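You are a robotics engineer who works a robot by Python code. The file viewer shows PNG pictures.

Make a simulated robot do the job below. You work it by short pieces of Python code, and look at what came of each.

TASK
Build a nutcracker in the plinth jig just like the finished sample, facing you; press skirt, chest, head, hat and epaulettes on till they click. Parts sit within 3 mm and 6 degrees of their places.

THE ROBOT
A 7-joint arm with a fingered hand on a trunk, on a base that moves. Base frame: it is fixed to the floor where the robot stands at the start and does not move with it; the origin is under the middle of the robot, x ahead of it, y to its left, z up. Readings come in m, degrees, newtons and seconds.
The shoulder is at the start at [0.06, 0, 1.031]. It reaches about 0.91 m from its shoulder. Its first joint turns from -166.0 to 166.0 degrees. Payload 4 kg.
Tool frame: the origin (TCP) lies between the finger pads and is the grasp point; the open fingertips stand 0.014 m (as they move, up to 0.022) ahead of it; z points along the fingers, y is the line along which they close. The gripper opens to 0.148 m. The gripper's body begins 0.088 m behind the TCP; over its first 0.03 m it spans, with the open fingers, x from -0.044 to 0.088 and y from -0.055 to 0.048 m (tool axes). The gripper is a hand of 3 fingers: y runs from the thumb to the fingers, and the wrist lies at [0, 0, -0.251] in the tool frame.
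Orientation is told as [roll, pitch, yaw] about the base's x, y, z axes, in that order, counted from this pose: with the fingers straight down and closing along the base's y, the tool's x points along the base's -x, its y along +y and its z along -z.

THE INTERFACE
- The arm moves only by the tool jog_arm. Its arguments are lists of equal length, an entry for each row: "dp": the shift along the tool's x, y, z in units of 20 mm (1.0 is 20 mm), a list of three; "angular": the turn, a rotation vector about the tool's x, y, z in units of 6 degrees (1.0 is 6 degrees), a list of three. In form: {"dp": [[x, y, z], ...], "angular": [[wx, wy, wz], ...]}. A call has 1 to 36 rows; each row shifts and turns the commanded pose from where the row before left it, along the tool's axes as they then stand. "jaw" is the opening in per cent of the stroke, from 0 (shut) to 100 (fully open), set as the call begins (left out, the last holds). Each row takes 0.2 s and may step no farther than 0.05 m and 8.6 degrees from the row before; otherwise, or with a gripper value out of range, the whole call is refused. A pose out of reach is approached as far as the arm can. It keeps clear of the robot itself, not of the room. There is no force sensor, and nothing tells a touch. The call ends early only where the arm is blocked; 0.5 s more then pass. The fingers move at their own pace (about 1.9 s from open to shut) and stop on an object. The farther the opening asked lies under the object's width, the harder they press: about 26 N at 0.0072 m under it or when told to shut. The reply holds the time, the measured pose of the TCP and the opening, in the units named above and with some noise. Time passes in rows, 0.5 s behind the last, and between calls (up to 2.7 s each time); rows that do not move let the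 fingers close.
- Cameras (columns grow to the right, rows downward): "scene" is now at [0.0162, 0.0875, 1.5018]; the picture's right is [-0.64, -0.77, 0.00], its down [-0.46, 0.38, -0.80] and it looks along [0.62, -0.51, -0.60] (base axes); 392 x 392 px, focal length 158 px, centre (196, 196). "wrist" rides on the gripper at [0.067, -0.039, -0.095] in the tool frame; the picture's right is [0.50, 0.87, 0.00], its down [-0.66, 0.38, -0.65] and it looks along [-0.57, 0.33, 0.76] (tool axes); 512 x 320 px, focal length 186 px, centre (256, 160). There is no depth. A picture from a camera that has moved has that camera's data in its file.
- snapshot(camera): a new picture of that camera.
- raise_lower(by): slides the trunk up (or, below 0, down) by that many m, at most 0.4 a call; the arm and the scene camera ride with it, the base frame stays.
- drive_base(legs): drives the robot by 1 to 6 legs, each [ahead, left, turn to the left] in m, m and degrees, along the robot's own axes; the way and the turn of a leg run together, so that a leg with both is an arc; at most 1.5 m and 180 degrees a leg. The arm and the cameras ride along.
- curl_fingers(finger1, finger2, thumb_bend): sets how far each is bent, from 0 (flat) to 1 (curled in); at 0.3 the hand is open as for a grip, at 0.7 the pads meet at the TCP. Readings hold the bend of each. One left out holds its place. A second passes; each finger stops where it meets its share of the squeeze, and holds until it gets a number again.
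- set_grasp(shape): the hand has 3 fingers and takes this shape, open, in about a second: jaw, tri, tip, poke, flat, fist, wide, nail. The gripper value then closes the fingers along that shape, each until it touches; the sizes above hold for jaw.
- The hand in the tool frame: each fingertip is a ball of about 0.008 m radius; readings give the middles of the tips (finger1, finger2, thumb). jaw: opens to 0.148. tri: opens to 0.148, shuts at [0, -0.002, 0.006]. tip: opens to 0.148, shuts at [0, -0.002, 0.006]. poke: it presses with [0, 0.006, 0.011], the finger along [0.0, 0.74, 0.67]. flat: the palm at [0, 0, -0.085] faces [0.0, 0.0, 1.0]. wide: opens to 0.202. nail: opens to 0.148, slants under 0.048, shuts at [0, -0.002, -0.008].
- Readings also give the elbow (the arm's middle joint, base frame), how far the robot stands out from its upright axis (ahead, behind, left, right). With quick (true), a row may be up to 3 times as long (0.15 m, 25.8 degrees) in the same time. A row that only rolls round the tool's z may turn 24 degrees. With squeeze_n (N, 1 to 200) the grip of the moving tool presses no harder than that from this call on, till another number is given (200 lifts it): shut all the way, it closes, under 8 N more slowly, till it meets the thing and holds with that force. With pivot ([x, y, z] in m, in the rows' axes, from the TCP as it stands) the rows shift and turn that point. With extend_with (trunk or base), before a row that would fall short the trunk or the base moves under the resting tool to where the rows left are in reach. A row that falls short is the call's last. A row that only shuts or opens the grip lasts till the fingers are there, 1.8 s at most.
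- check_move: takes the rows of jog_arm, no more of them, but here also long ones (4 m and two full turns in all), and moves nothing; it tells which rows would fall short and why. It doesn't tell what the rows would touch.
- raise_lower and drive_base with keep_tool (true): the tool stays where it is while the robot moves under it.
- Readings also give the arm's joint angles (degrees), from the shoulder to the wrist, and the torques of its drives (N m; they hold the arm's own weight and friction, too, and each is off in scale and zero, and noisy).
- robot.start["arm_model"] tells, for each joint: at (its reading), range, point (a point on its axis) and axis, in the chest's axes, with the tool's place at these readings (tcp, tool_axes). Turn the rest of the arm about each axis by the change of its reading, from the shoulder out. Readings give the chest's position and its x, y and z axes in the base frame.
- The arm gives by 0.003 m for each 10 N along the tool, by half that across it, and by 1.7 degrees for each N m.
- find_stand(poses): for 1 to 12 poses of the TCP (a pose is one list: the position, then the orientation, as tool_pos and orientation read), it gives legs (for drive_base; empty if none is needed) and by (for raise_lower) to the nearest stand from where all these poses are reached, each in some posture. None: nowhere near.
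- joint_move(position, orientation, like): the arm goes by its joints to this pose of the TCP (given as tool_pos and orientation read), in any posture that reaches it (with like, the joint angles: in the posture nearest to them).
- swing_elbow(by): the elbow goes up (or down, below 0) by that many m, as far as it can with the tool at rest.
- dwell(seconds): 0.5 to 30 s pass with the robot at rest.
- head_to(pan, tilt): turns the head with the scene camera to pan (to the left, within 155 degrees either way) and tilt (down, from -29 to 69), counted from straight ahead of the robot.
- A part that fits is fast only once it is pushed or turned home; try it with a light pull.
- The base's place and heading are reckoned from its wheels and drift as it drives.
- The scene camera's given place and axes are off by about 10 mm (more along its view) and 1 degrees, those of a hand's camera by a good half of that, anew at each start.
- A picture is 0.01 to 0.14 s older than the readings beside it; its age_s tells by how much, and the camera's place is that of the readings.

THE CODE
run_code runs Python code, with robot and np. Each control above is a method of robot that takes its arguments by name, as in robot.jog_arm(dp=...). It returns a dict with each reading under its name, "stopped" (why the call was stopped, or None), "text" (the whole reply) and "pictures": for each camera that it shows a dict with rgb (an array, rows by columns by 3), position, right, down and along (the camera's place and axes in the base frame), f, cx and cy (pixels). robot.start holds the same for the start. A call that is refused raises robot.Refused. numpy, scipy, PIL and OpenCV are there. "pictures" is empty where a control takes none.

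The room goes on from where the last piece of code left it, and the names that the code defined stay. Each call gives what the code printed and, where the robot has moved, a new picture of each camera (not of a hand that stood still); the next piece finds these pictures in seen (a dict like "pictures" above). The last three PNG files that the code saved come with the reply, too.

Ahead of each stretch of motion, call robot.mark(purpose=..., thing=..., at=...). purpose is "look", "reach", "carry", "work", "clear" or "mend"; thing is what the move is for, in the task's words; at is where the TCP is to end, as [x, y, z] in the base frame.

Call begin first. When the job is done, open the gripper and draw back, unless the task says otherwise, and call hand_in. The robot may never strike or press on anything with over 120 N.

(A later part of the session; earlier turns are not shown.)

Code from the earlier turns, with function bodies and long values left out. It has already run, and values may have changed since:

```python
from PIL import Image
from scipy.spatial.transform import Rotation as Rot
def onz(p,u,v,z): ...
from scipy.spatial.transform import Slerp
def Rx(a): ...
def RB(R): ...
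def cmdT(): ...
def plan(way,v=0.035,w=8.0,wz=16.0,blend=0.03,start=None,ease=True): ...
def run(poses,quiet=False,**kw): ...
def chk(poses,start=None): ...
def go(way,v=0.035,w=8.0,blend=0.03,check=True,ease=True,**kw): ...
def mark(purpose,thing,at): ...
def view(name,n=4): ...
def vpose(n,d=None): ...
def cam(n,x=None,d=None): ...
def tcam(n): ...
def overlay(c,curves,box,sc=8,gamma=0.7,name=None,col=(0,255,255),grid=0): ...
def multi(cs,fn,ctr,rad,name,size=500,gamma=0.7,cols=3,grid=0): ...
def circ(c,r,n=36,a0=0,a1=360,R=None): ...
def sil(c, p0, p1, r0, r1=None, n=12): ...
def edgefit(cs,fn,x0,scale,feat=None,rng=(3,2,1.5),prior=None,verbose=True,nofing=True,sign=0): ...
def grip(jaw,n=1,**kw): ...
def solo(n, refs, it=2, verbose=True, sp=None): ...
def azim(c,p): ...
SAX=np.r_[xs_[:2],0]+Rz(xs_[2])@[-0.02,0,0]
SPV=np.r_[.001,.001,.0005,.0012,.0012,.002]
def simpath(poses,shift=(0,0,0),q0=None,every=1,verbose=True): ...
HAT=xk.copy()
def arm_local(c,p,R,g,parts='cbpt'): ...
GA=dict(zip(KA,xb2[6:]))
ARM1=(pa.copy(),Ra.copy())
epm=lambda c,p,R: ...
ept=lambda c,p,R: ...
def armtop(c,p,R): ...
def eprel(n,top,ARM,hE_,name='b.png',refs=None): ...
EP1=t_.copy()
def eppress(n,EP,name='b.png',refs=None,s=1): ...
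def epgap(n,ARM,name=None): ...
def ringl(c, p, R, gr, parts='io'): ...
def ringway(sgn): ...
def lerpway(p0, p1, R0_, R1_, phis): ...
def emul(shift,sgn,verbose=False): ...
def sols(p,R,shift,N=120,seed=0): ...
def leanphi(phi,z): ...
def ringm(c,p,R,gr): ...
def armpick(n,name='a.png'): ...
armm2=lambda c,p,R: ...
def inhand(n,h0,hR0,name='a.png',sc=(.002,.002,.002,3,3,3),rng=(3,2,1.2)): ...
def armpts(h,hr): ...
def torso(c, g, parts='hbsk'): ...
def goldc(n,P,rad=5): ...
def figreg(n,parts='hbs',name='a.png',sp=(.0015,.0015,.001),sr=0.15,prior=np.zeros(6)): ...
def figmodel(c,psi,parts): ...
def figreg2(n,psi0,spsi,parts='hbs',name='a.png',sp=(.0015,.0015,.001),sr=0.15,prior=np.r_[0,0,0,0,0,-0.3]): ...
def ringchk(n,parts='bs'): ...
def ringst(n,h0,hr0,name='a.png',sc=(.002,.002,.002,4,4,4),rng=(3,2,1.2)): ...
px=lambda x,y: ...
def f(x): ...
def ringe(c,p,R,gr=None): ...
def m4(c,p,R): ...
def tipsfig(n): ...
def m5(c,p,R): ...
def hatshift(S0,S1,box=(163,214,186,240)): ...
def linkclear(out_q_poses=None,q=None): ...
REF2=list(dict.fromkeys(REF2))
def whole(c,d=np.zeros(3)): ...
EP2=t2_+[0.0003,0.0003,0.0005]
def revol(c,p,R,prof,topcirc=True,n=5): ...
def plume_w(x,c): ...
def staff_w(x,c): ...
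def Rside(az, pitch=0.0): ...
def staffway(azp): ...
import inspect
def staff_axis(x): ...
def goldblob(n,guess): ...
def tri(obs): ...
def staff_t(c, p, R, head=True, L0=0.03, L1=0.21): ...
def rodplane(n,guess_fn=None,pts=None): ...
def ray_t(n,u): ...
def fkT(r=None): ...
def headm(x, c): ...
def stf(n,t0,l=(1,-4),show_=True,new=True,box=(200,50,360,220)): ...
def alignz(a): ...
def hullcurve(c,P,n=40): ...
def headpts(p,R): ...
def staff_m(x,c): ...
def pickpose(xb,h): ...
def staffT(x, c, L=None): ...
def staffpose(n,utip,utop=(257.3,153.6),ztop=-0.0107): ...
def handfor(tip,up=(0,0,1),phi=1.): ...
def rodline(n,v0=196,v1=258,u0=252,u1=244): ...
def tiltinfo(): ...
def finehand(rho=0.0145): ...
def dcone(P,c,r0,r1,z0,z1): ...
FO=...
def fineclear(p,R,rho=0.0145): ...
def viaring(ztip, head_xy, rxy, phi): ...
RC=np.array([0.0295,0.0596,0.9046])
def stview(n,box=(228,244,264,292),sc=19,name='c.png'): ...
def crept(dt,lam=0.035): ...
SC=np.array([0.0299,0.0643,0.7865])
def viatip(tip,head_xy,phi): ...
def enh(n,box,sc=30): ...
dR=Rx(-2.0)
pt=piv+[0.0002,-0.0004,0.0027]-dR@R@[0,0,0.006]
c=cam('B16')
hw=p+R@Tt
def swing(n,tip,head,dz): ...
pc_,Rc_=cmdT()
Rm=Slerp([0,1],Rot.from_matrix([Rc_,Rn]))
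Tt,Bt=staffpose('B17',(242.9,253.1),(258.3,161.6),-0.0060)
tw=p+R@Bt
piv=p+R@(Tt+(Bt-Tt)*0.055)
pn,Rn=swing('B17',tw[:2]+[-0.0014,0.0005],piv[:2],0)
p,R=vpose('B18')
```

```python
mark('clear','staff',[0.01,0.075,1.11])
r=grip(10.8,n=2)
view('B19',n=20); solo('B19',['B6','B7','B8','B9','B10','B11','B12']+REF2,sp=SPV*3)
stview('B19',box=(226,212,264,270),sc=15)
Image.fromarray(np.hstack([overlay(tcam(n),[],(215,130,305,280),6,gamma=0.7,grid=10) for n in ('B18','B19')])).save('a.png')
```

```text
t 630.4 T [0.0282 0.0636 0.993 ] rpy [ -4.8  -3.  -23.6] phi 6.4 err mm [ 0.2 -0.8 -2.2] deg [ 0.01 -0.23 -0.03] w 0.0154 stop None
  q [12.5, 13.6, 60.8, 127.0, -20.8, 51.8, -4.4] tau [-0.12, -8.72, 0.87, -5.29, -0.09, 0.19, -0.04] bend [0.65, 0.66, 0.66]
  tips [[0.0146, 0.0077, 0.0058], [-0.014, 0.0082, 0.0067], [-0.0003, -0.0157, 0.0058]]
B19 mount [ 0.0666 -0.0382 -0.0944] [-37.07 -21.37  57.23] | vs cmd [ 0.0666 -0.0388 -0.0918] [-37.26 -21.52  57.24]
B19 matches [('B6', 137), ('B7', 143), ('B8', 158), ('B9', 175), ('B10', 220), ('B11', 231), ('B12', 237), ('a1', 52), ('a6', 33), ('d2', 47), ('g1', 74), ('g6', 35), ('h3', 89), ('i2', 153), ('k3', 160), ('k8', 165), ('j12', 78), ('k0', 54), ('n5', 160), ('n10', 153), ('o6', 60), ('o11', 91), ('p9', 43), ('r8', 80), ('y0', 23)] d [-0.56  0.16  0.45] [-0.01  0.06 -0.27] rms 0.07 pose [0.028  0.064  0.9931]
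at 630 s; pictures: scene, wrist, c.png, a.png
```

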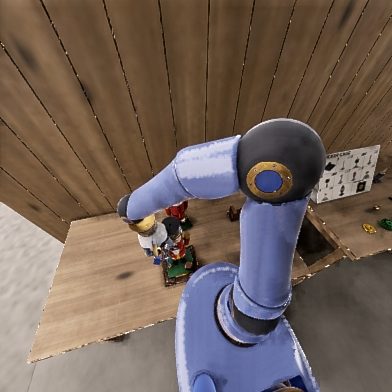

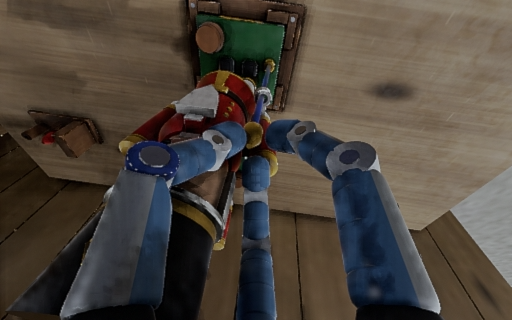

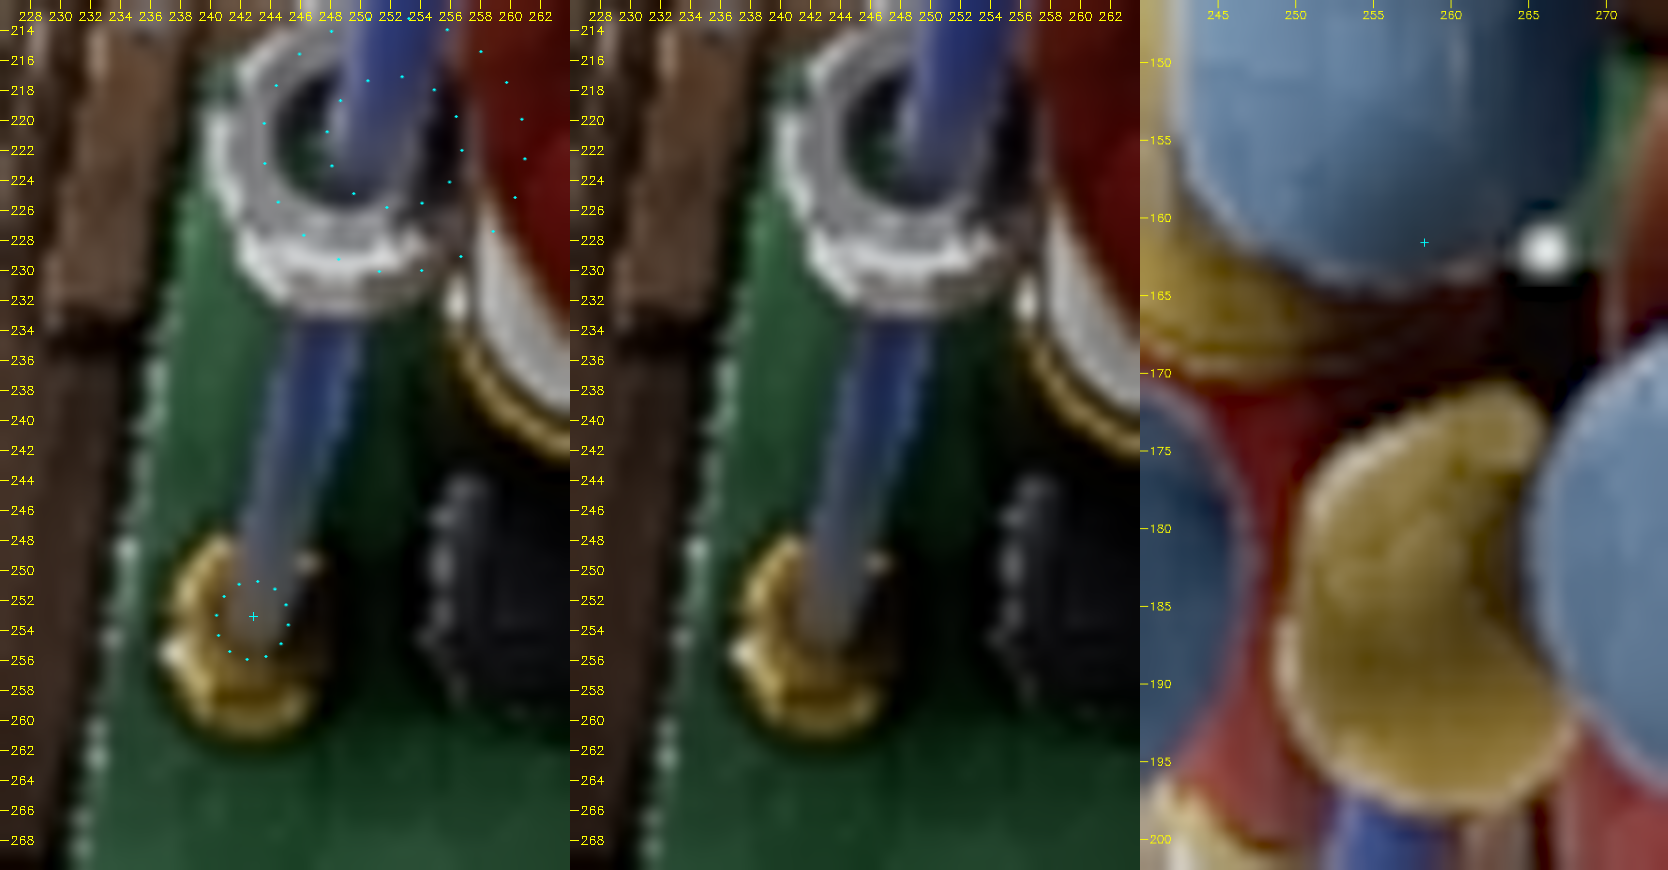

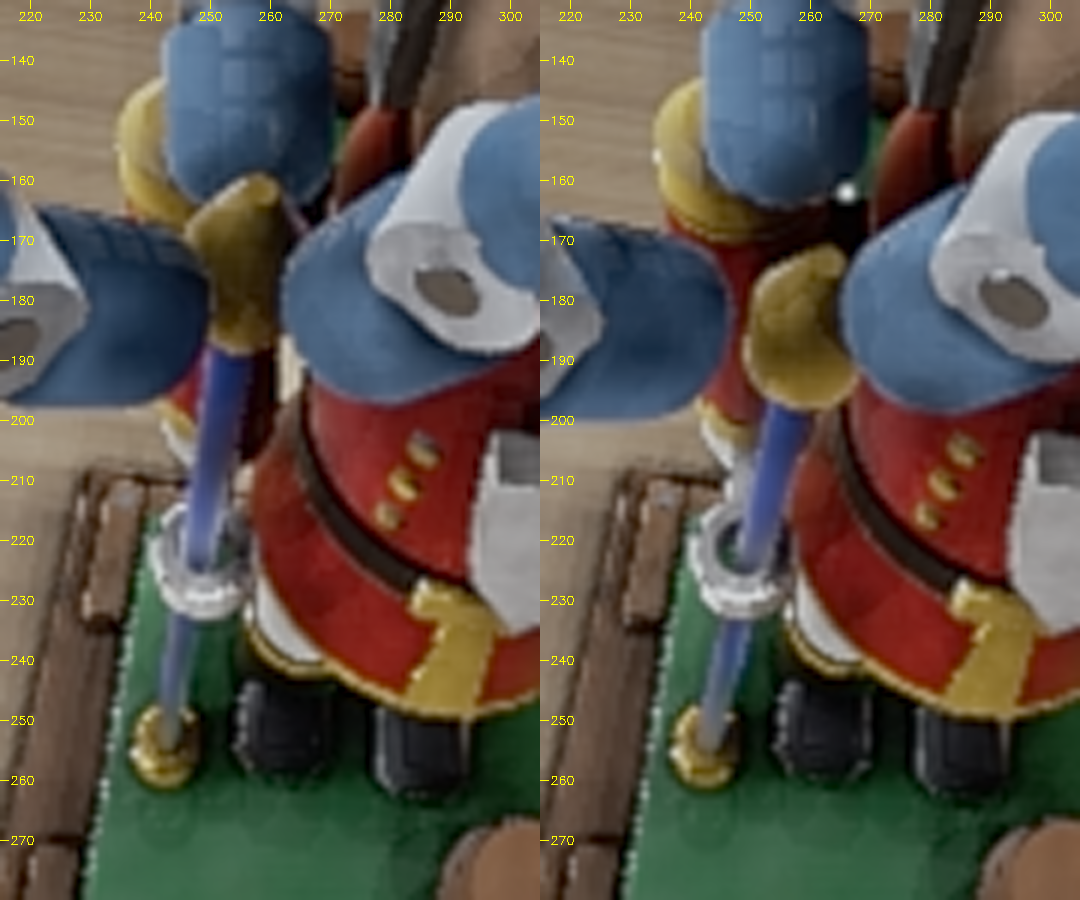

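```python
c=cam('B19'); rod=onz(c,251.2,221.3,0.9046); S0=np.array([0.0301,0.0641,0.7865])
for z in (0.982,0.985,0.988,0.991,0.994): print(z,onz(c,262.8,173.7,z),S0+(rod-S0)*(z-0.7865)/(0.9046-0.7865))
p,R=vpose('B19')
way=[(p+[-0.0008,0.0008,0.010],R),(p+[-0.008,0.006,0.04],R),(p+[-0.012,0.008,0.115],R)]
pp=plan(way,v=0.012,blend=0.006,start=(p,R))
print([(fineclear(a,b,0.016)['hat'][0],fineclear(a,b,0.016)['hair'][0]) for a,b in pp])
pc_,Rc_=cmdT()
ps=[(pc_+(a-p),Rc_) for a,b in pp]; print(chk(ps))
r=run(ps)
view('B20',n=16); solo('B20',['B6','B7','B8','B9','B10']+REF2,sp=SPV*3)
c=cam('B20')
overlay(c,[circ(RC,0.0089,20,0,342),circ(SC,0.0036,12,0,330),circ([*EP2[:2],0.9787],0.0122,30,0,348),circ([*EP1[:2],0.9787],0.0122,30,0,348),circ([*HAT[:2],1.0823],0.0337,60,0,354)],(215,150,345,300),7,gamma=0.7,grid=10,name='c.png');
```

```text
0.982 [0.0319 0.0586 0.982 ] [0.029  0.0585 0.982 ]
0.985 [0.0296 0.0588 0.985 ] [0.029  0.0584 0.985 ]
0.988 [0.0272 0.059  0.988 ] [0.029  0.0584 0.988 ]
0.991 [0.0249 0.0592 0.991 ] [0.029  0.0583 0.991 ]
0.994 [0.0226 0.0594 0.994 ] [0.029  0.0582 0.994 ]
[(4.1, 0.8), (6.4, 3.1), (9.0, 6.8), (11.2, 11.1), (12.6, 13.3), (13.1, 17.5), (13.1, 25.1), (15.3, 34.2), (16.4, 44.0), (18.7, 54.3), (22.5, 61.6), (24.6, 64.8)]
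every row is in reach
t 633.1 T [0.0159 0.0722 1.1078] rpy [ -4.8  -2.6 -23.4] phi 6.6 err mm [-0.1 -0.2 -2.4] deg [0.17 0.13 0.17] w 0.0165 stop None
  q [19.7, -5.7, 61.2, 115.6, 0.7, 70.3, -25.0] tau [-0.23, -2.42, -0.37, -6.44, -0.21, 0.23, -0.01] bend [0.66, 0.66, 0.66]
B20 mount [ 0.0665 -0.0387 -0.0949] [-37.07 -21.35  57.49] | vs cmd [ 0.0663 -0.0391 -0.0926] [-37.1  -21.08  57.4 ]
B20 matches [('B6', 167), ('B7', 168), ('B8', 174), ('B9', 179), ('B10', 177), ('a1', 46), ('a6', 35), ('d2', 44), ('g1', 66), ('g6', 28), ('h3', 63), ('i2', 117), ('k3', 128), ('k8', 121), ('j12', 48), ('k0', 51), ('n5', 153), ('n10', 125), ('o6', 59), ('o11', 94), ('p9', 44), ('r8', 50), ('y0', 5)] d [-0.78  0.02  0.18] [-0.    0.05 -0.36] rms 0.07 pose [0.0154 0.0722 1.1079]
at 633 s; pictures: scene, wrist, c.png
```

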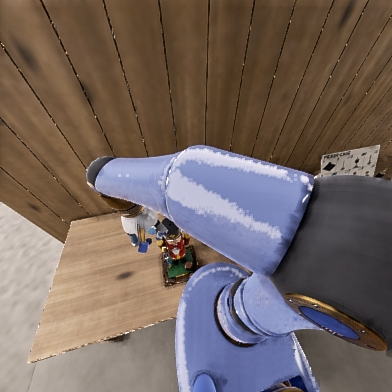

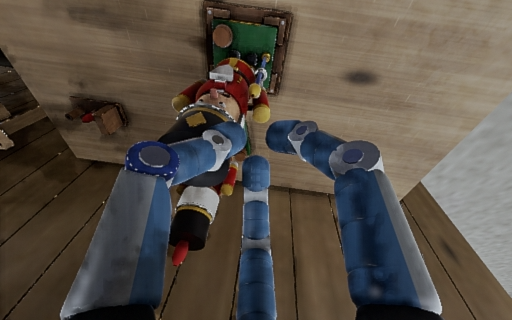

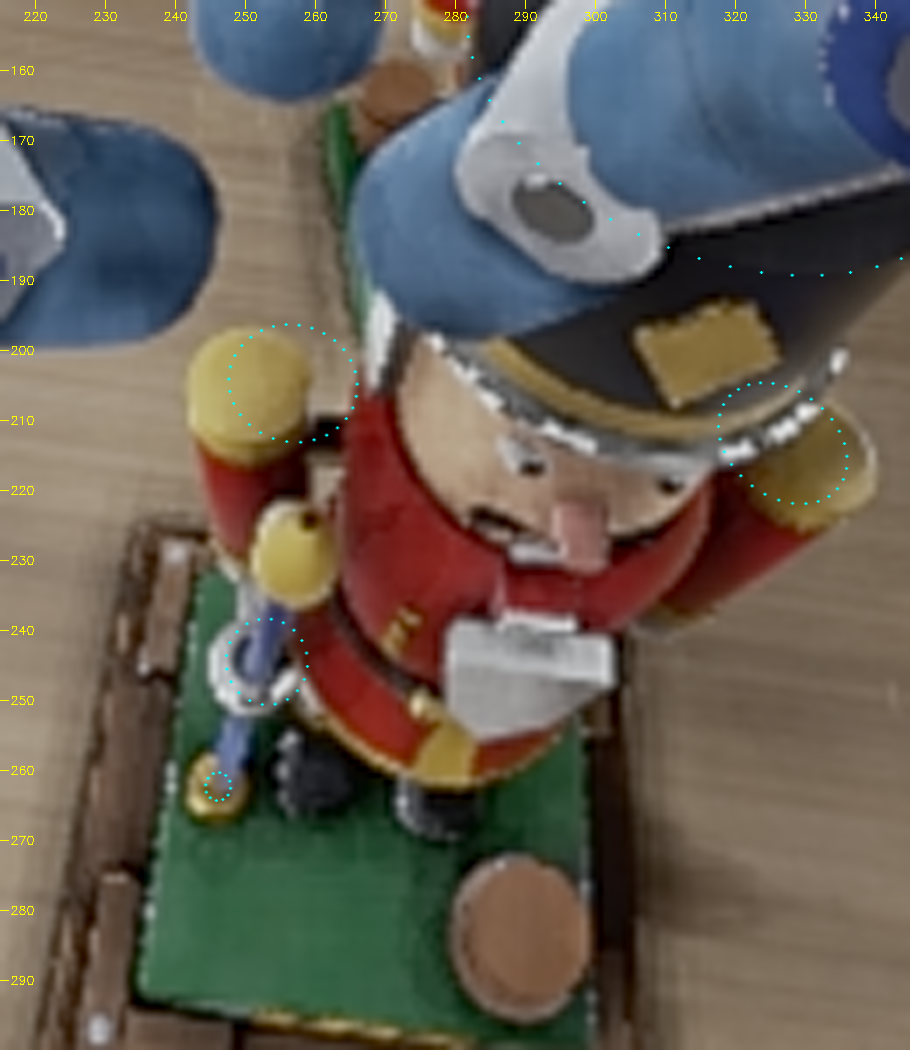

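```python
def epc(c,P): return [circ([*P[:2],P[2]+0.0098],0.0122,30,0,348),circ([*P[:2],P[2]],0.0118,12,azim(c,P[:2])-70,azim(c,P[:2])+70)]
multi(['r7','r8','z0','z1','B6','B7','B8','B9','B10','B19','B20'],lambda c:epc(c,EP1),EP1+[0,0,-0.005],0.035,'a.png',size=480,cols=4)
multi(['y11','z0','z1','B6','B7','B8','B9','B10','B12','B19','B20'],lambda c:epc(c,EP2),EP2+[0,0,-0.005],0.035,'b.png',size=480,cols=4)
```

```text
at 633 s; pictures: a.png, b.png
```

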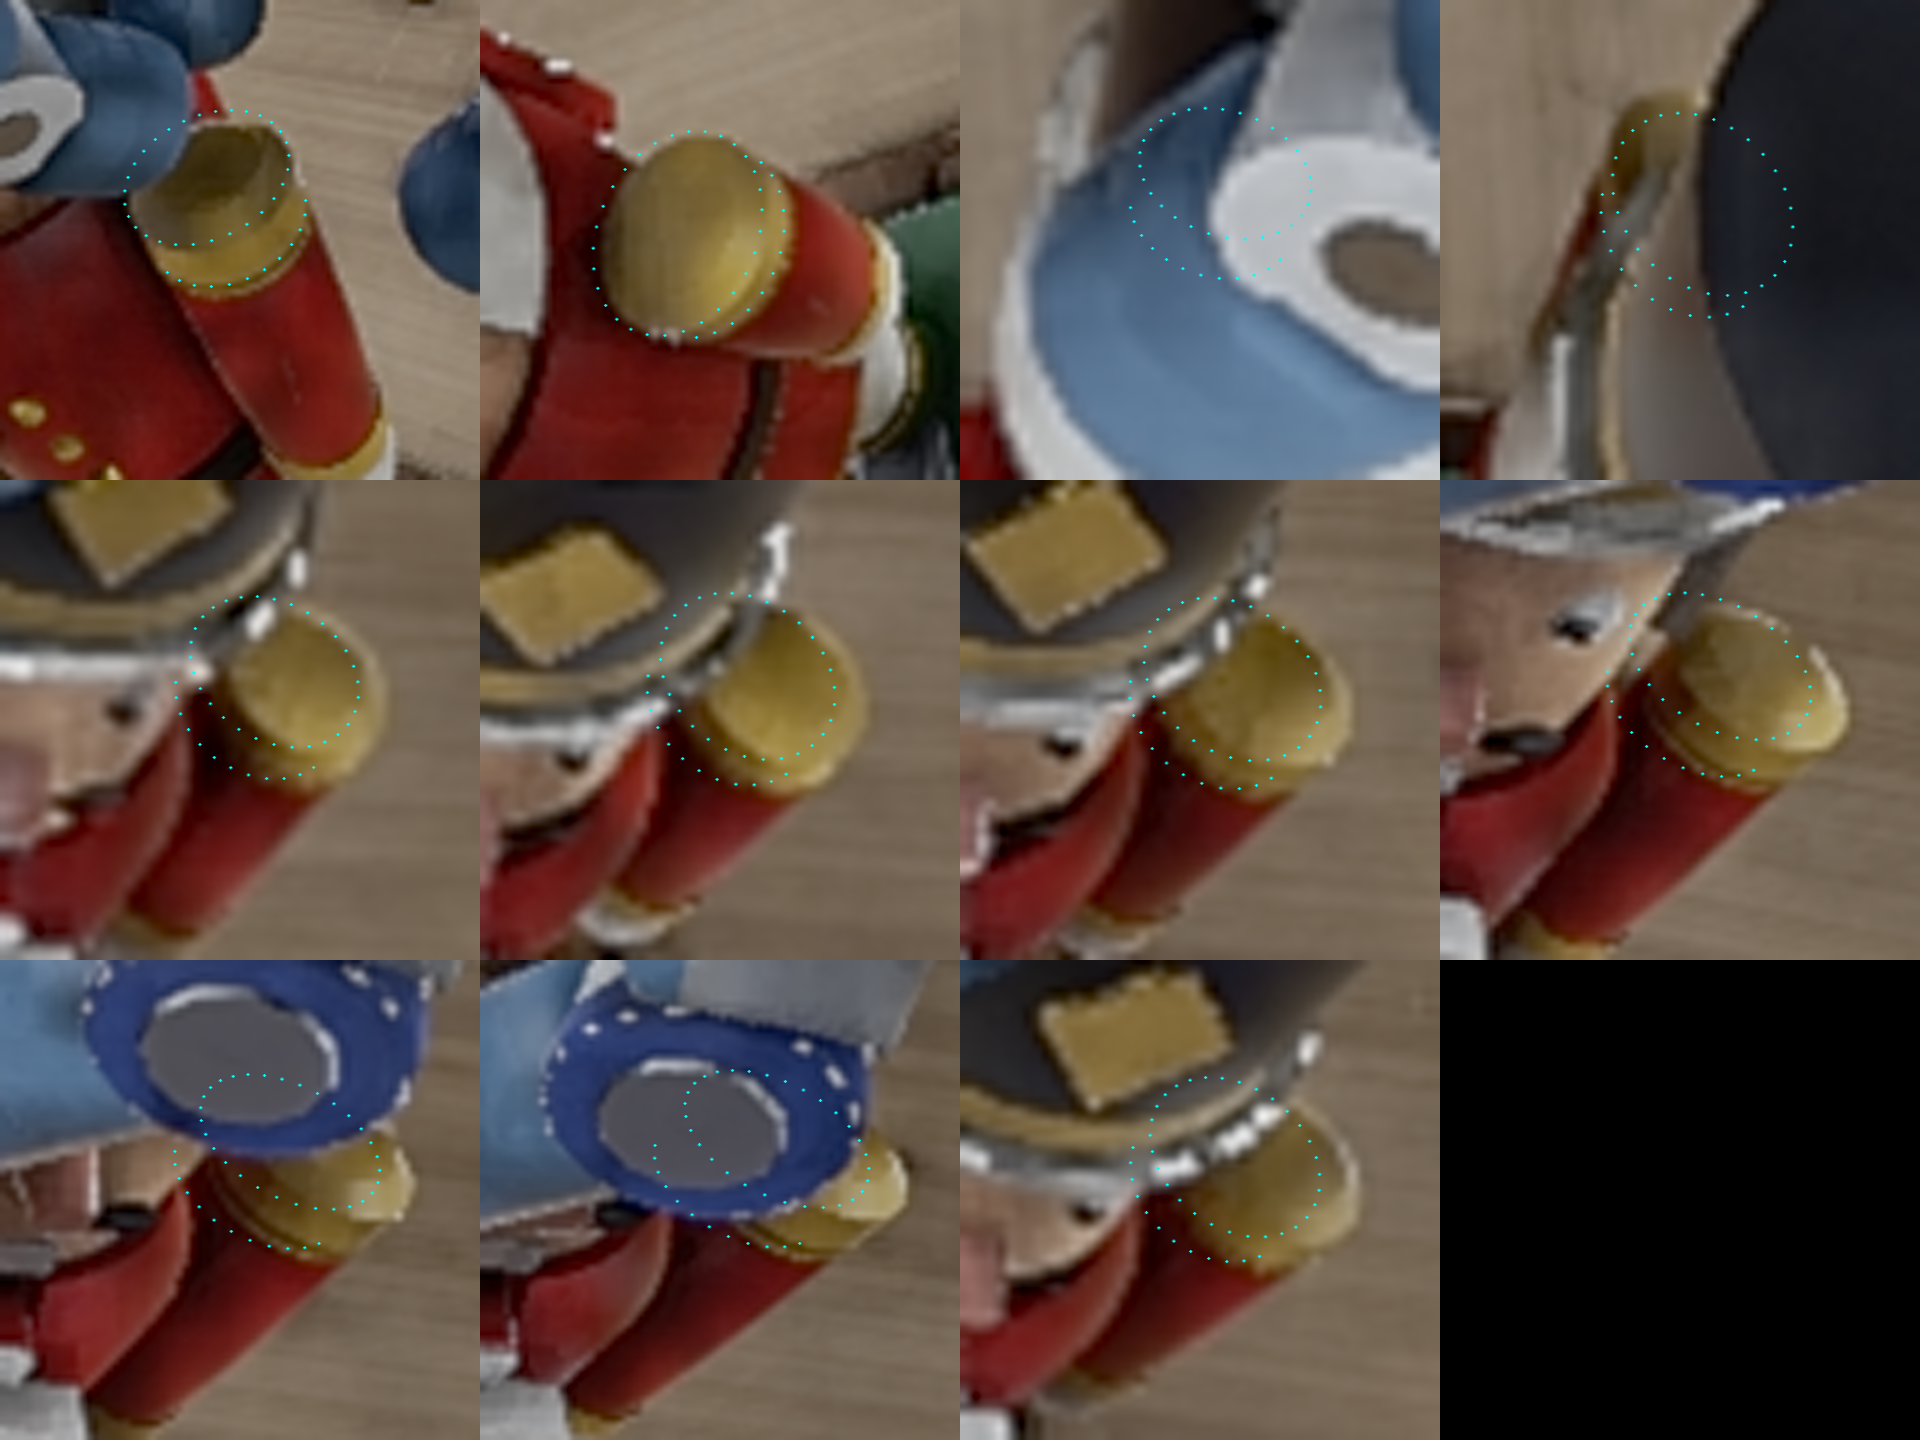

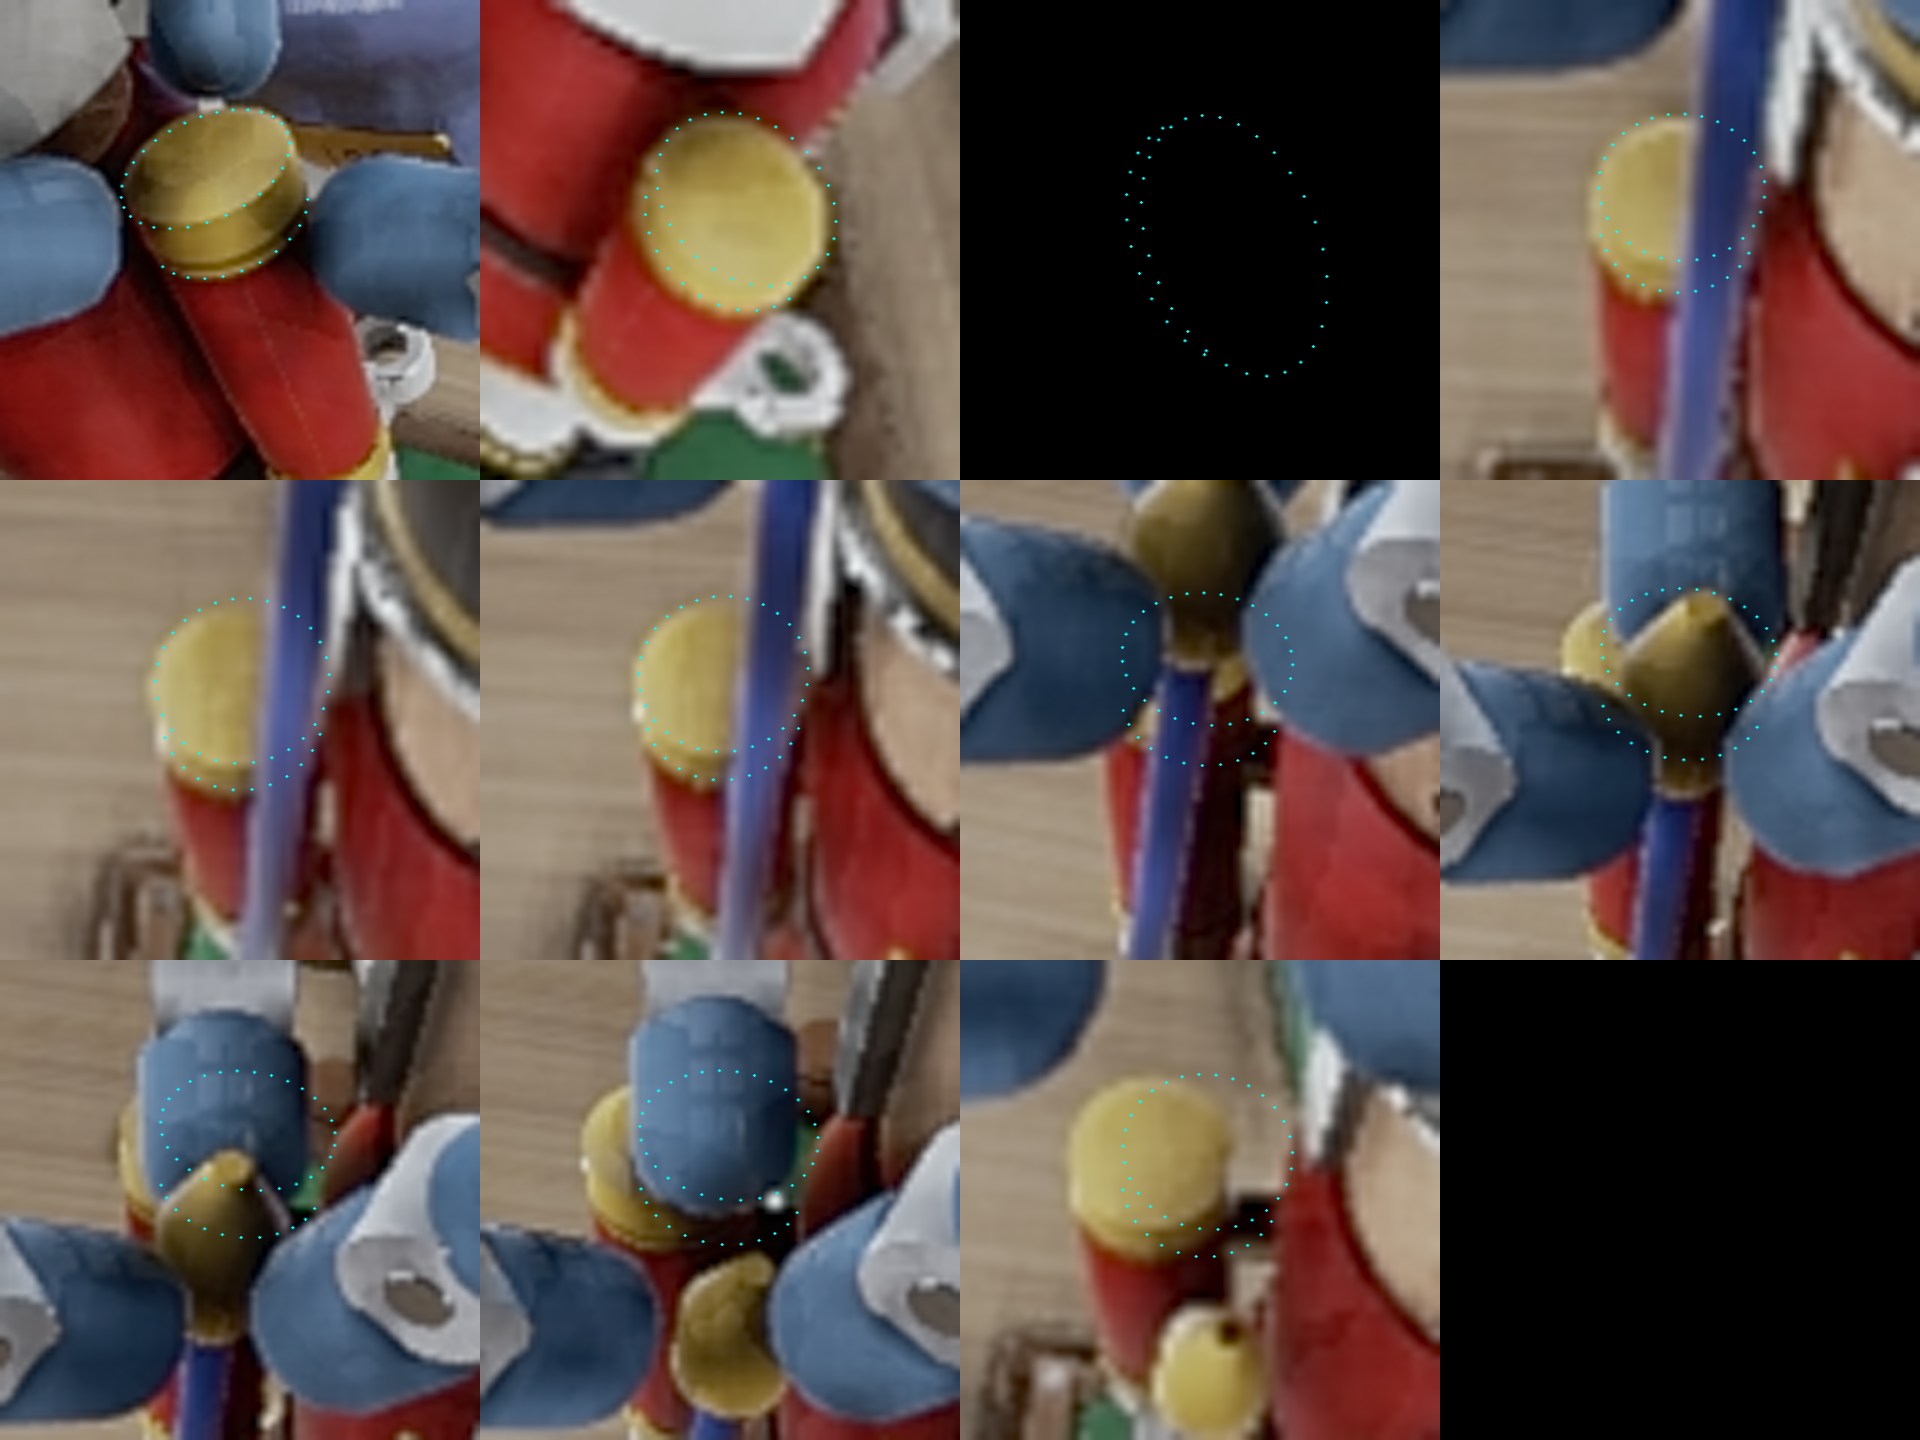

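```python
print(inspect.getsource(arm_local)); print(GA); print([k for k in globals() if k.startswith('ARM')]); print(ARM1)
def eptop(x,c,half=None):
    P=np.array(x[:3]); return [hullcurve(c,np.vstack([circ(P+[0,0,z],r_,48,0,352.5) for z,r_ in ((0,0.0116),(0.0098,0.0120),(0.0132,0.007))]),48)]
def eph(sel):
    return lambda x,c:[eptop(x,c)[0][sel]]
e2=edgefit(['B20'],eph(np.r_[36:48,0:24]),EP2+[0,0.008,-0.0008],[.002,.002,.0005],rng=(2,1.5))
e1=edgefit(['B20'],eph(np.r_[18:33]),EP1+[0,-0.005,-0.0006],[.001,.003,.0003],rng=(2,1.5))
multi(['B20'],lambda c:eptop(e1,c)+eptop(e2,c),[0.057,0.02,0.96],0.08,'c.png',size=1000)
```

```text
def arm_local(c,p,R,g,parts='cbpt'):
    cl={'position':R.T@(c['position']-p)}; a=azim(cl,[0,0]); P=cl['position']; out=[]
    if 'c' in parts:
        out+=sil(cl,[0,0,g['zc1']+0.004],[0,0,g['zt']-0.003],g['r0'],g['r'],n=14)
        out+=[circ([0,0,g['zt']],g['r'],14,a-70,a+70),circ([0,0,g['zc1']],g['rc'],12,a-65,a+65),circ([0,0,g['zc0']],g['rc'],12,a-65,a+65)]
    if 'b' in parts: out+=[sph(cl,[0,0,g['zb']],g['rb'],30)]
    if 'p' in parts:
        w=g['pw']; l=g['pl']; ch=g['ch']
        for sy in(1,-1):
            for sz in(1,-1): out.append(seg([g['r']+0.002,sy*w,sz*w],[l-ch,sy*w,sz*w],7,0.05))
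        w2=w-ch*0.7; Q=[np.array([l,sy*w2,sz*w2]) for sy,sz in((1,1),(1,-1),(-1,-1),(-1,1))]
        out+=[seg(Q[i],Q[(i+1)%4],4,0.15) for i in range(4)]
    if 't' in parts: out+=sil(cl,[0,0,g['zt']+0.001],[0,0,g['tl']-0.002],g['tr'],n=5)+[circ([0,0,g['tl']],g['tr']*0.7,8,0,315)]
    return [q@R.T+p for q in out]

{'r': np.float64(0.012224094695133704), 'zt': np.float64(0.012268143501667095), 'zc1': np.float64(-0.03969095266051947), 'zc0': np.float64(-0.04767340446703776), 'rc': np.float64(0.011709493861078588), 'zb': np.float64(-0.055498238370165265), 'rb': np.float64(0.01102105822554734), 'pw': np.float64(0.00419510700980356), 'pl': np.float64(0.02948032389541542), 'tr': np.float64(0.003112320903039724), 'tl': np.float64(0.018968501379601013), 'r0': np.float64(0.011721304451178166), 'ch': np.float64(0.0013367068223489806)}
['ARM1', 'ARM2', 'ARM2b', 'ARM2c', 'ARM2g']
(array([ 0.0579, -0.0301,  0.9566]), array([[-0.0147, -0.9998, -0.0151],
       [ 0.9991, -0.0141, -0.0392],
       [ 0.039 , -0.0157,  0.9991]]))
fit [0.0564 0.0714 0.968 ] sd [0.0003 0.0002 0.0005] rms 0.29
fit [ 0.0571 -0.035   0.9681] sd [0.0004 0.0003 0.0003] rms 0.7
at 633 s; pictures: c.png
```

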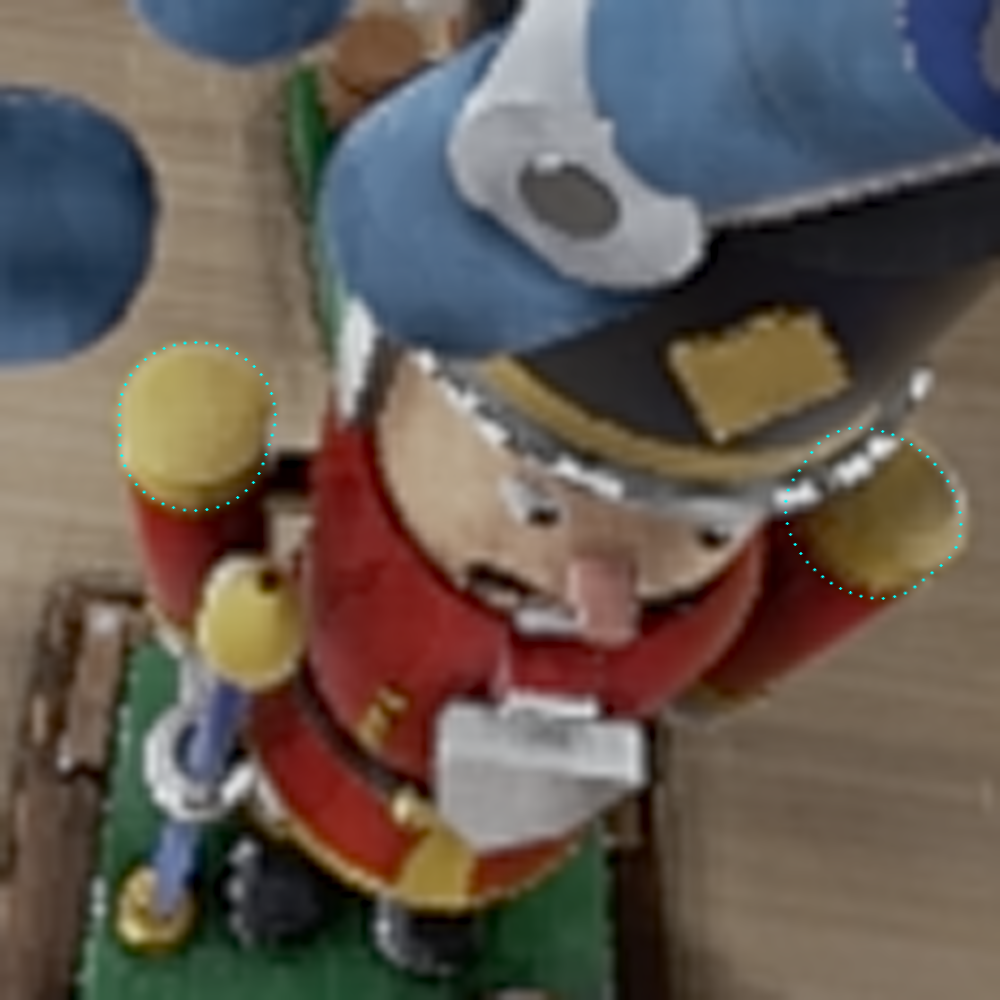

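```python
def pushpose(axis_xy,az,gap_phi,dist,z=0.956,lean=28.):
    # az: direction of the push; the two near fingertips straddle it; dist: tip-plane centre behind the arm's axis
    u=np.array([np.cos(np.radians(az)),np.sin(np.radians(az)),0]); zd=u*np.sin(np.radians(lean))-np.array([0,0,np.cos(np.radians(lean))])
    R=leanphi(gap_phi,zd); C=np.r_[axis_xy,z]-u*dist
    return C-R@[0,0,0.006],R
def fine2(ps,obs,rho=0.0081):
    H=finehand(rho); H=np.vstack([H,[[0.067,-0.039,-0.105,0.022],[0,0,-0.15,0.052],[0,0,-0.2,0.052],[0,0,-0.25,0.052]]]); o={}
    for i,(p,R) in enumerate(ps):
        P=H[:,:3]@R.T+p
        for k,v in obs.items():
            d=dcone(P,*v)-H[:,3]; j=d.argmin()
            if k not in o or d[j]*1e3<o[k][0]: o[k]=(round(float(d[j]*1e3),1),i,int(H[j,2]*1e3))
    return o
H2=np.array([0.0572,0.0626]); H1=np.array([0.0579,-0.0297])
FO2={'hat':FO['hat'],'hair':FO['hair'],'chest':(HAT[:2],0.035,0.035,0.85,0.98),'staff':(np.array([0.029,0.056]),0.012,0.012,0.8,0.988),
     'ep2':(H2+[0,0.001],0.012,0.012,0.968,0.979),'arm2':(H2,0.0122,0.0122,0.9,0.968),'ep1':(H1,0.012,0.012,0.968,0.979),'arm1':(H1,0.0122,0.0122,0.9,0.968),
     'sample':(SAX[:2] if hasattr(SAX,'__len__') and not isinstance(SAX,dict) else np.array([0.249,-0.024]),0.065,0.065,0.74,1.12),'handle':(np.array([0.0951,0.0176]),0.014,0.014,0.9,0.99)}
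print(fine2([pushpose(H2,-88.2,-28.2,0.0228)],FO2))
print(fine2([pushpose(H1,91.8,31.8,0.0228)],FO2))
pA,RA=pushpose(H2,-88.2,-28.2,0.0228+0.015)
p,R=cmdT(); Rm=Slerp([0,1],Rot.from_matrix([R,RA]))
ps=plan([(np.array([0.035,0.105,1.07]),Rm(0.5).as_matrix()),(pA+[0,0.012,0.04],RA),(pA,RA)],v=0.022,w=6,blend=0.015)
print(len(ps),fine2(ps,FO2,0.012)); print(chk(ps)); out=simpath(ps,every=3); linkclear(out)
pB_,RB_=pushpose(H1,91.8,31.8,0.0228+0.013)
ps2=plan([(pA+[-0.01,0.015,0.05],RA),(np.array([0.0,0.085,1.10]),leanphi(-12,[0.05,-0.2,-1])),(np.array([-0.01,0.0,1.115]),leanphi(8,[0.1,0.05,-1])),(np.array([0.02,-0.07,1.07]),leanphi(24,[0.03,0.35,-1])),(pB_+[0,-0.012,0.04],RB_),(pB_,RB_)],v=0.025,w=6,blend=0.02,start=(pA,RA))
print(len(ps2),fine2(ps2,FO2)); out2=simpath(ps2,q0=out[-1][0],every=3); linkclear(out2); print(chk(ps+ps2))
```

```text
{'hat': (38.2, 0, -88), 'hair': (24.8, 0, -14), 'chest': (20.2, 0, 6), 'staff': (9.1, 0, -14), 'ep2': (0.3, 0, 0), 'arm2': (-1.8, 0, 6), 'ep1': (90.3, 0, 6), 'arm1': (89.6, 0, 6), 'sample': (118.3, 0, -45), 'handle': (47.5, 0, -14)}
{'hat': (39.3, 0, -88), 'hair': (26.1, 0, -14), 'chest': (21.4, 0, 6), 'staff': (86.1, 0, 6), 'ep2': (91.3, 0, 6), 'arm2': (89.6, 0, 6), 'ep1': (1.1, 0, 0), 'arm1': (-1.8, 0, 6), 'sample': (77.9, 0, -53), 'handle': (48.2, 0, -14)}
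11 {'hat': (26.2, 0, 6), 'hair': (38.6, 10, -14), 'chest': (33.7, 10, 6), 'staff': (20.7, 10, -14), 'ep2': (12.8, 10, 6), 'arm2': (11.9, 10, 6), 'ep1': (103.6, 10, 6), 'arm1': (103.1, 10, 6), 'sample': (125.6, 10, -45), 'handle': (59.7, 10, 6)}
every row is in reach
0 [0.019 0.077 1.104] [ 18  -2  64 114  -4  71 -16] e 0.0 elbow [-0.204 -0.113  1.449] wrist [0.014 0.109 1.353]
3 [0.034 0.103 1.071] [ -3  18  58 108 -25  77  20] e 0.0 elbow [-0.101 -0.105  1.427] wrist [0.023 0.173 1.312]
6 [0.051 0.113 1.018] [-17  31  49 103 -35  83  43] e 0.0 elbow [-0.041 -0.06   1.388] wrist [0.044 0.22  1.245]
9 [0.056 0.105 0.967] [-20  37  44 105 -38  79  50] e 0.0 elbow [-0.017 -0.042  1.364] wrist [0.052 0.223 1.188]
10 [0.056 0.103 0.961] [-20  38  44 105 -39  78  50] e 0.0 elbow [-0.016 -0.042  1.363] wrist [0.052 0.221 1.183]
links {'hat': 0.13, 'sample top': 0.229, 'sample plume': 0.228, 'sample': 0.261, 'staff': 0.488, 'plume': 0.533}
21 {'hat': (23.2, 12, 6), 'hair': (38.7, 20, -14), 'chest': (34.4, 20, 6), 'staff': (26.7, 0, 6), 'ep2': (15.5, 0, 6), 'arm2': (16.6, 0, 6), 'ep1': (12.9, 20, 0), 'arm1': (10.9, 20, 6), 'sample': (81.6, 20, -45), 'handle': (60.5, 20, -14)}
0 [0.053 0.107 0.974] [-20  37  45 104 -38  80  50] e 0.0 elbow [-0.021 -0.043  1.367] wrist [0.05  0.225 1.195]
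3 [0.032 0.108 1.039] [-14  25  52 107 -31  81  41] e 0.0 elbow [-0.068 -0.076  1.407] wrist [0.023 0.205 1.27 ]
6 [0.002 0.082 1.096] [  1   0  53 116 -10  72   8] e 0.0 elbow [-0.198 -0.114  1.449] wrist [-0.012  0.131  1.342]
9 [-0.007  0.023  1.111] [ -3 -20  30 128   7  65 -33] e 0.0 elbow [-0.305 -0.129  1.439] wrist [-0.031  0.028  1.36 ]
12 [ 0.005 -0.034  1.093] [-11 -23   4 137  13  60 -67] e 0.0 elbow [-0.315 -0.159  1.437] wrist [-0.014 -0.082  1.339]
15 [ 0.032 -0.073  1.049] [ -11  -12  -15  139   23   55 -104] e 0.0 elbow [-0.251 -0.158  1.449] wrist [ 0.028 -0.167  1.281]
18 [ 0.059 -0.075  0.985] [  -9    5  -20  139   39   50 -132] e 0.0 elbow [-0.154 -0.145  1.444] wrist [ 0.063 -0.193  1.206]
20 [ 0.059 -0.068  0.961] [  -9    9  -19  140   44   47 -136] e 0.0 elbow [-0.132 -0.141  1.439] wrist [ 0.063 -0.186  1.183]
links {'hat': 0.141, 'sample top': 0.184, 'sample plume': 0.194, 'sample': 0.212, 'staff': 0.32, 'plume': 0.408}
every row is in reach
at 633 s; pictures: scene, wrist
```

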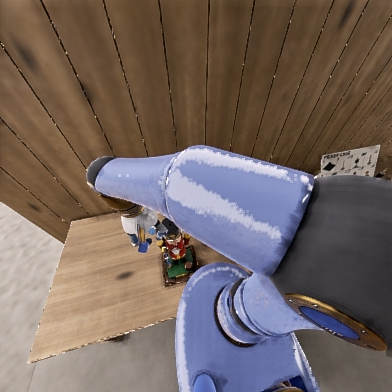

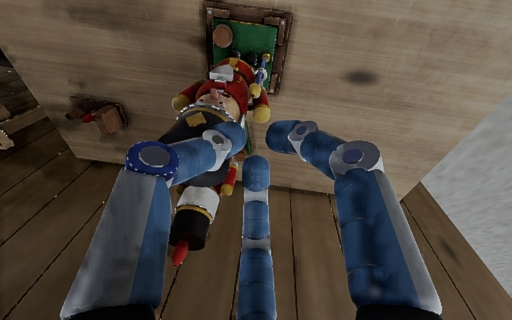

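```python
LN=35.
def contactdist(H,az,phi,key):
    d=0.0228
    for _ in range(4): d-=fine2([pushpose(H,az,phi,d,z=0.9555,lean=LN)],{key:FO2[key]})[key][0]*1e-3
    return d
DC=contactdist(H2,-88.2,-28.2,'arm2'); print(DC,fine2([pushpose(H2,-88.2,-28.2,DC,z=0.9555,lean=LN)],FO2))
pA,RA=pushpose(H2,-88.2,-28.2,DC+0.015,z=0.9555,lean=LN)
mark('mend','ring arm',pushpose(H2,-88.2,-28.2,DC,z=0.9555,lean=LN)[0])
p,R=cmdT(); Rm=Slerp([0,1],Rot.from_matrix([R,RA])); e=np.array([0,0.0005,0.0025])
ps=plan([(np.array([0.035,0.105,1.07]),Rm(0.5).as_matrix()),(pA+e+[0,0.012,0.04],RA),(pA+e,RA)],v=0.022,w=6,blend=0.015); print(chk(ps))
r=run(ps,jaw=0,squeeze_n=10); print(r['fingertips']); linkclear()
view('C0',n=10); solo('C0',['B6','B20','B9','z0']+REF2,sp=SPV*3)
def figview(n,E,name='c.png',rad=0.075,ctr=(0.05,0.05,0.97)):
    multi([n],lambda c:eptop(E,c)+[circ([*HAT[:2],1.0823],0.0337,60,0,354),circ([*HAT[:2],1.034],0.034,60,0,354),circ(RC,0.0089,20,0,342),circ(SC,0.0036,12,0,330)],ctr,rad,name,size=1000)
figview('C0',e2); p,R=vpose('C0'); print(p-pA)
```

```text
0.0242 {'hat': (50.6, 0, -39), 'hair': (29.3, 0, -9), 'chest': (22.0, 0, 6), 'staff': (13.5, 0, -14), 'ep2': (2.3, 0, 0), 'arm2': (-0.0, 0, 6), 'ep1': (92.0, 0, 6), 'arm1': (91.4, 0, 6), 'sample': (123.7, 0, -45), 'handle': (50.3, 0, 6)}
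every row is in reach
t 635.7 T [0.0562 0.1027 0.9597] rpy [-19.2 -29.5 -53.1] phi -23.1 err mm [ 0.4 -3.  -3.2] deg [0.28 0.1  0.  ] w 0.0 stop None
  q [-22.2, 43.2, 45.0, 100.7, -42.2, 87.0, 53.7] tau [0.18, -20.32, 2.34, -4.1, -0.07, 0.8, -0.09] bend [0.7, 0.7, 0.7]
[[0.0053, 0.0038, 0.0056], [-0.0052, 0.0035, 0.0068], [-0.0006, -0.0051, 0.0061]]
links {'hat': 0.126, 'sample top': 0.225, 'sample plume': 0.222, 'sample': 0.259, 'staff': 0.486, 'plume': 0.533}
C0 mount [ 0.0678 -0.0373 -0.0958] [-36.94 -21.55  57.28] | vs cmd [ 0.0666 -0.0376 -0.0918] [-36.86 -21.24  57.32]
C0 matches [('B6', 46), ('B20', 31), ('B9', 22), ('z0', 37), ('a1', 40), ('a6', 5), ('d2', 10), ('g1', 24), ('g6', 14), ('h3', 17), ('i2', 37), ('k3', 42), ('k8', 46), ('j12', 76), ('k0', 81), ('n5', 34), ('n10', 56), ('o6', 13), ('o11', 9), ('p9', 31), ('r8', 55), ('y0', 60)] d [-0.38  0.16  0.95] [-0.09 -0.05 -0.34] rms 0.19 pose [0.0563 0.1036 0.9607]
[ 0.0004 -0.0016  0.0002]
at 636 s; pictures: scene, wrist, c.png
```

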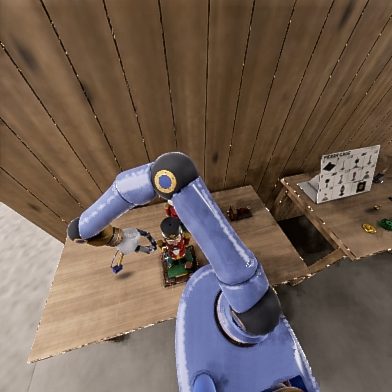

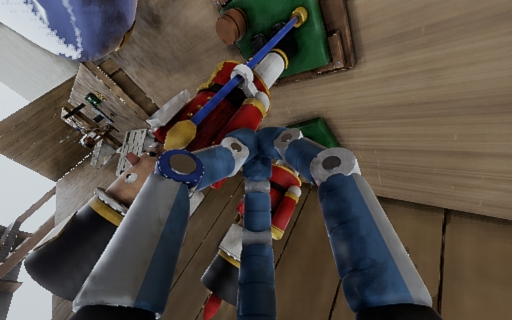

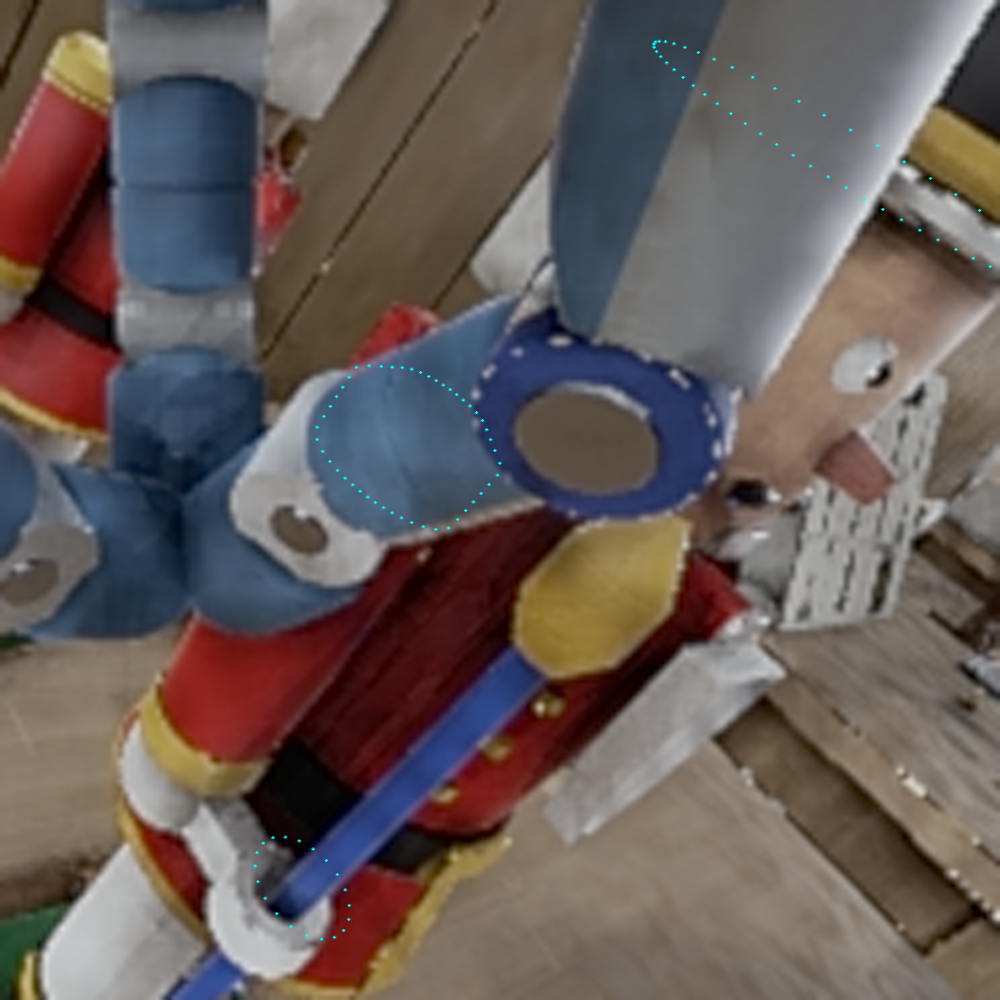

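```python
u=np.array([np.cos(np.radians(-88.2)),np.sin(np.radians(-88.2)),0])
r=go([(cmdT()[0]+0.0142*u,None)],v=0.0028)
view('C1',n=10); solo('C1',['C0','B6','B20','B9','z0']+REF2,sp=SPV*3)
ph=pushpose(H2,-88.2,-28.2,DC-0.0006,z=0.9555,lean=LN)[0]; print('beyond home (mm)',(vpose('C1')[0]-ph)@u*1e3,vpose('C1')[0]-ph)
def figcur(c): return [circ([*HAT[:2],1.0823],0.0337,90,0,356),circ([*HAT[:2],1.034],0.034,90,0,356),circ(RC,0.0089,20,0,342)]+sil(c,[*H2,0.915],[*H2,0.965],0.012,n=20)
Image.fromarray(np.hstack([overlay(cam(n),figcur(cam(n)),(220,20,500,310),3.4,gamma=0.6) for n in ('C0','C1')])).save('c.png')
```

```text
t 637.6 T [0.0566 0.0892 0.9606] rpy [-19.2 -29.5 -53.1] phi -23.1 err mm [ 0.3 -2.3 -2.3] deg [0.28 0.1  0.  ] w 0.0 stop None
  q [-20.4, 41.5, 45.0, 103.5, -42.1, 85.4, 53.2] tau [-0.22, -18.46, 2.1, -4.4, -0.06, 0.94, -0.05] bend [0.7, 0.7, 0.7]
C1 mount [ 0.0669 -0.0376 -0.0956] [-37.02 -21.41  57.35] | vs cmd [ 0.0658 -0.0379 -0.0927] [-36.94 -21.11  57.4 ]
C1 matches [('C0', 144), ('B6', 44), ('B20', 32), ('B9', 22), ('z0', 37), ('a1', 40), ('d2', 8), ('g1', 22), ('g6', 14), ('h3', 16), ('i2', 35), ('k3', 43), ('k8', 45), ('j12', 81), ('k0', 75), ('n5', 35), ('n10', 57), ('o6', 8), ('o11', 6), ('p9', 30), ('r8', 52), ('y0', 61)] d [-1.18  0.3   0.27] [-0.07  0.   -0.32] rms 0.17 pose [0.056  0.0899 0.961 ]
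beyond home (mm) -0.2505282247008608 [-0.0004  0.0002  0.0006]
at 638 s; pictures: scene, wrist, c.png
```

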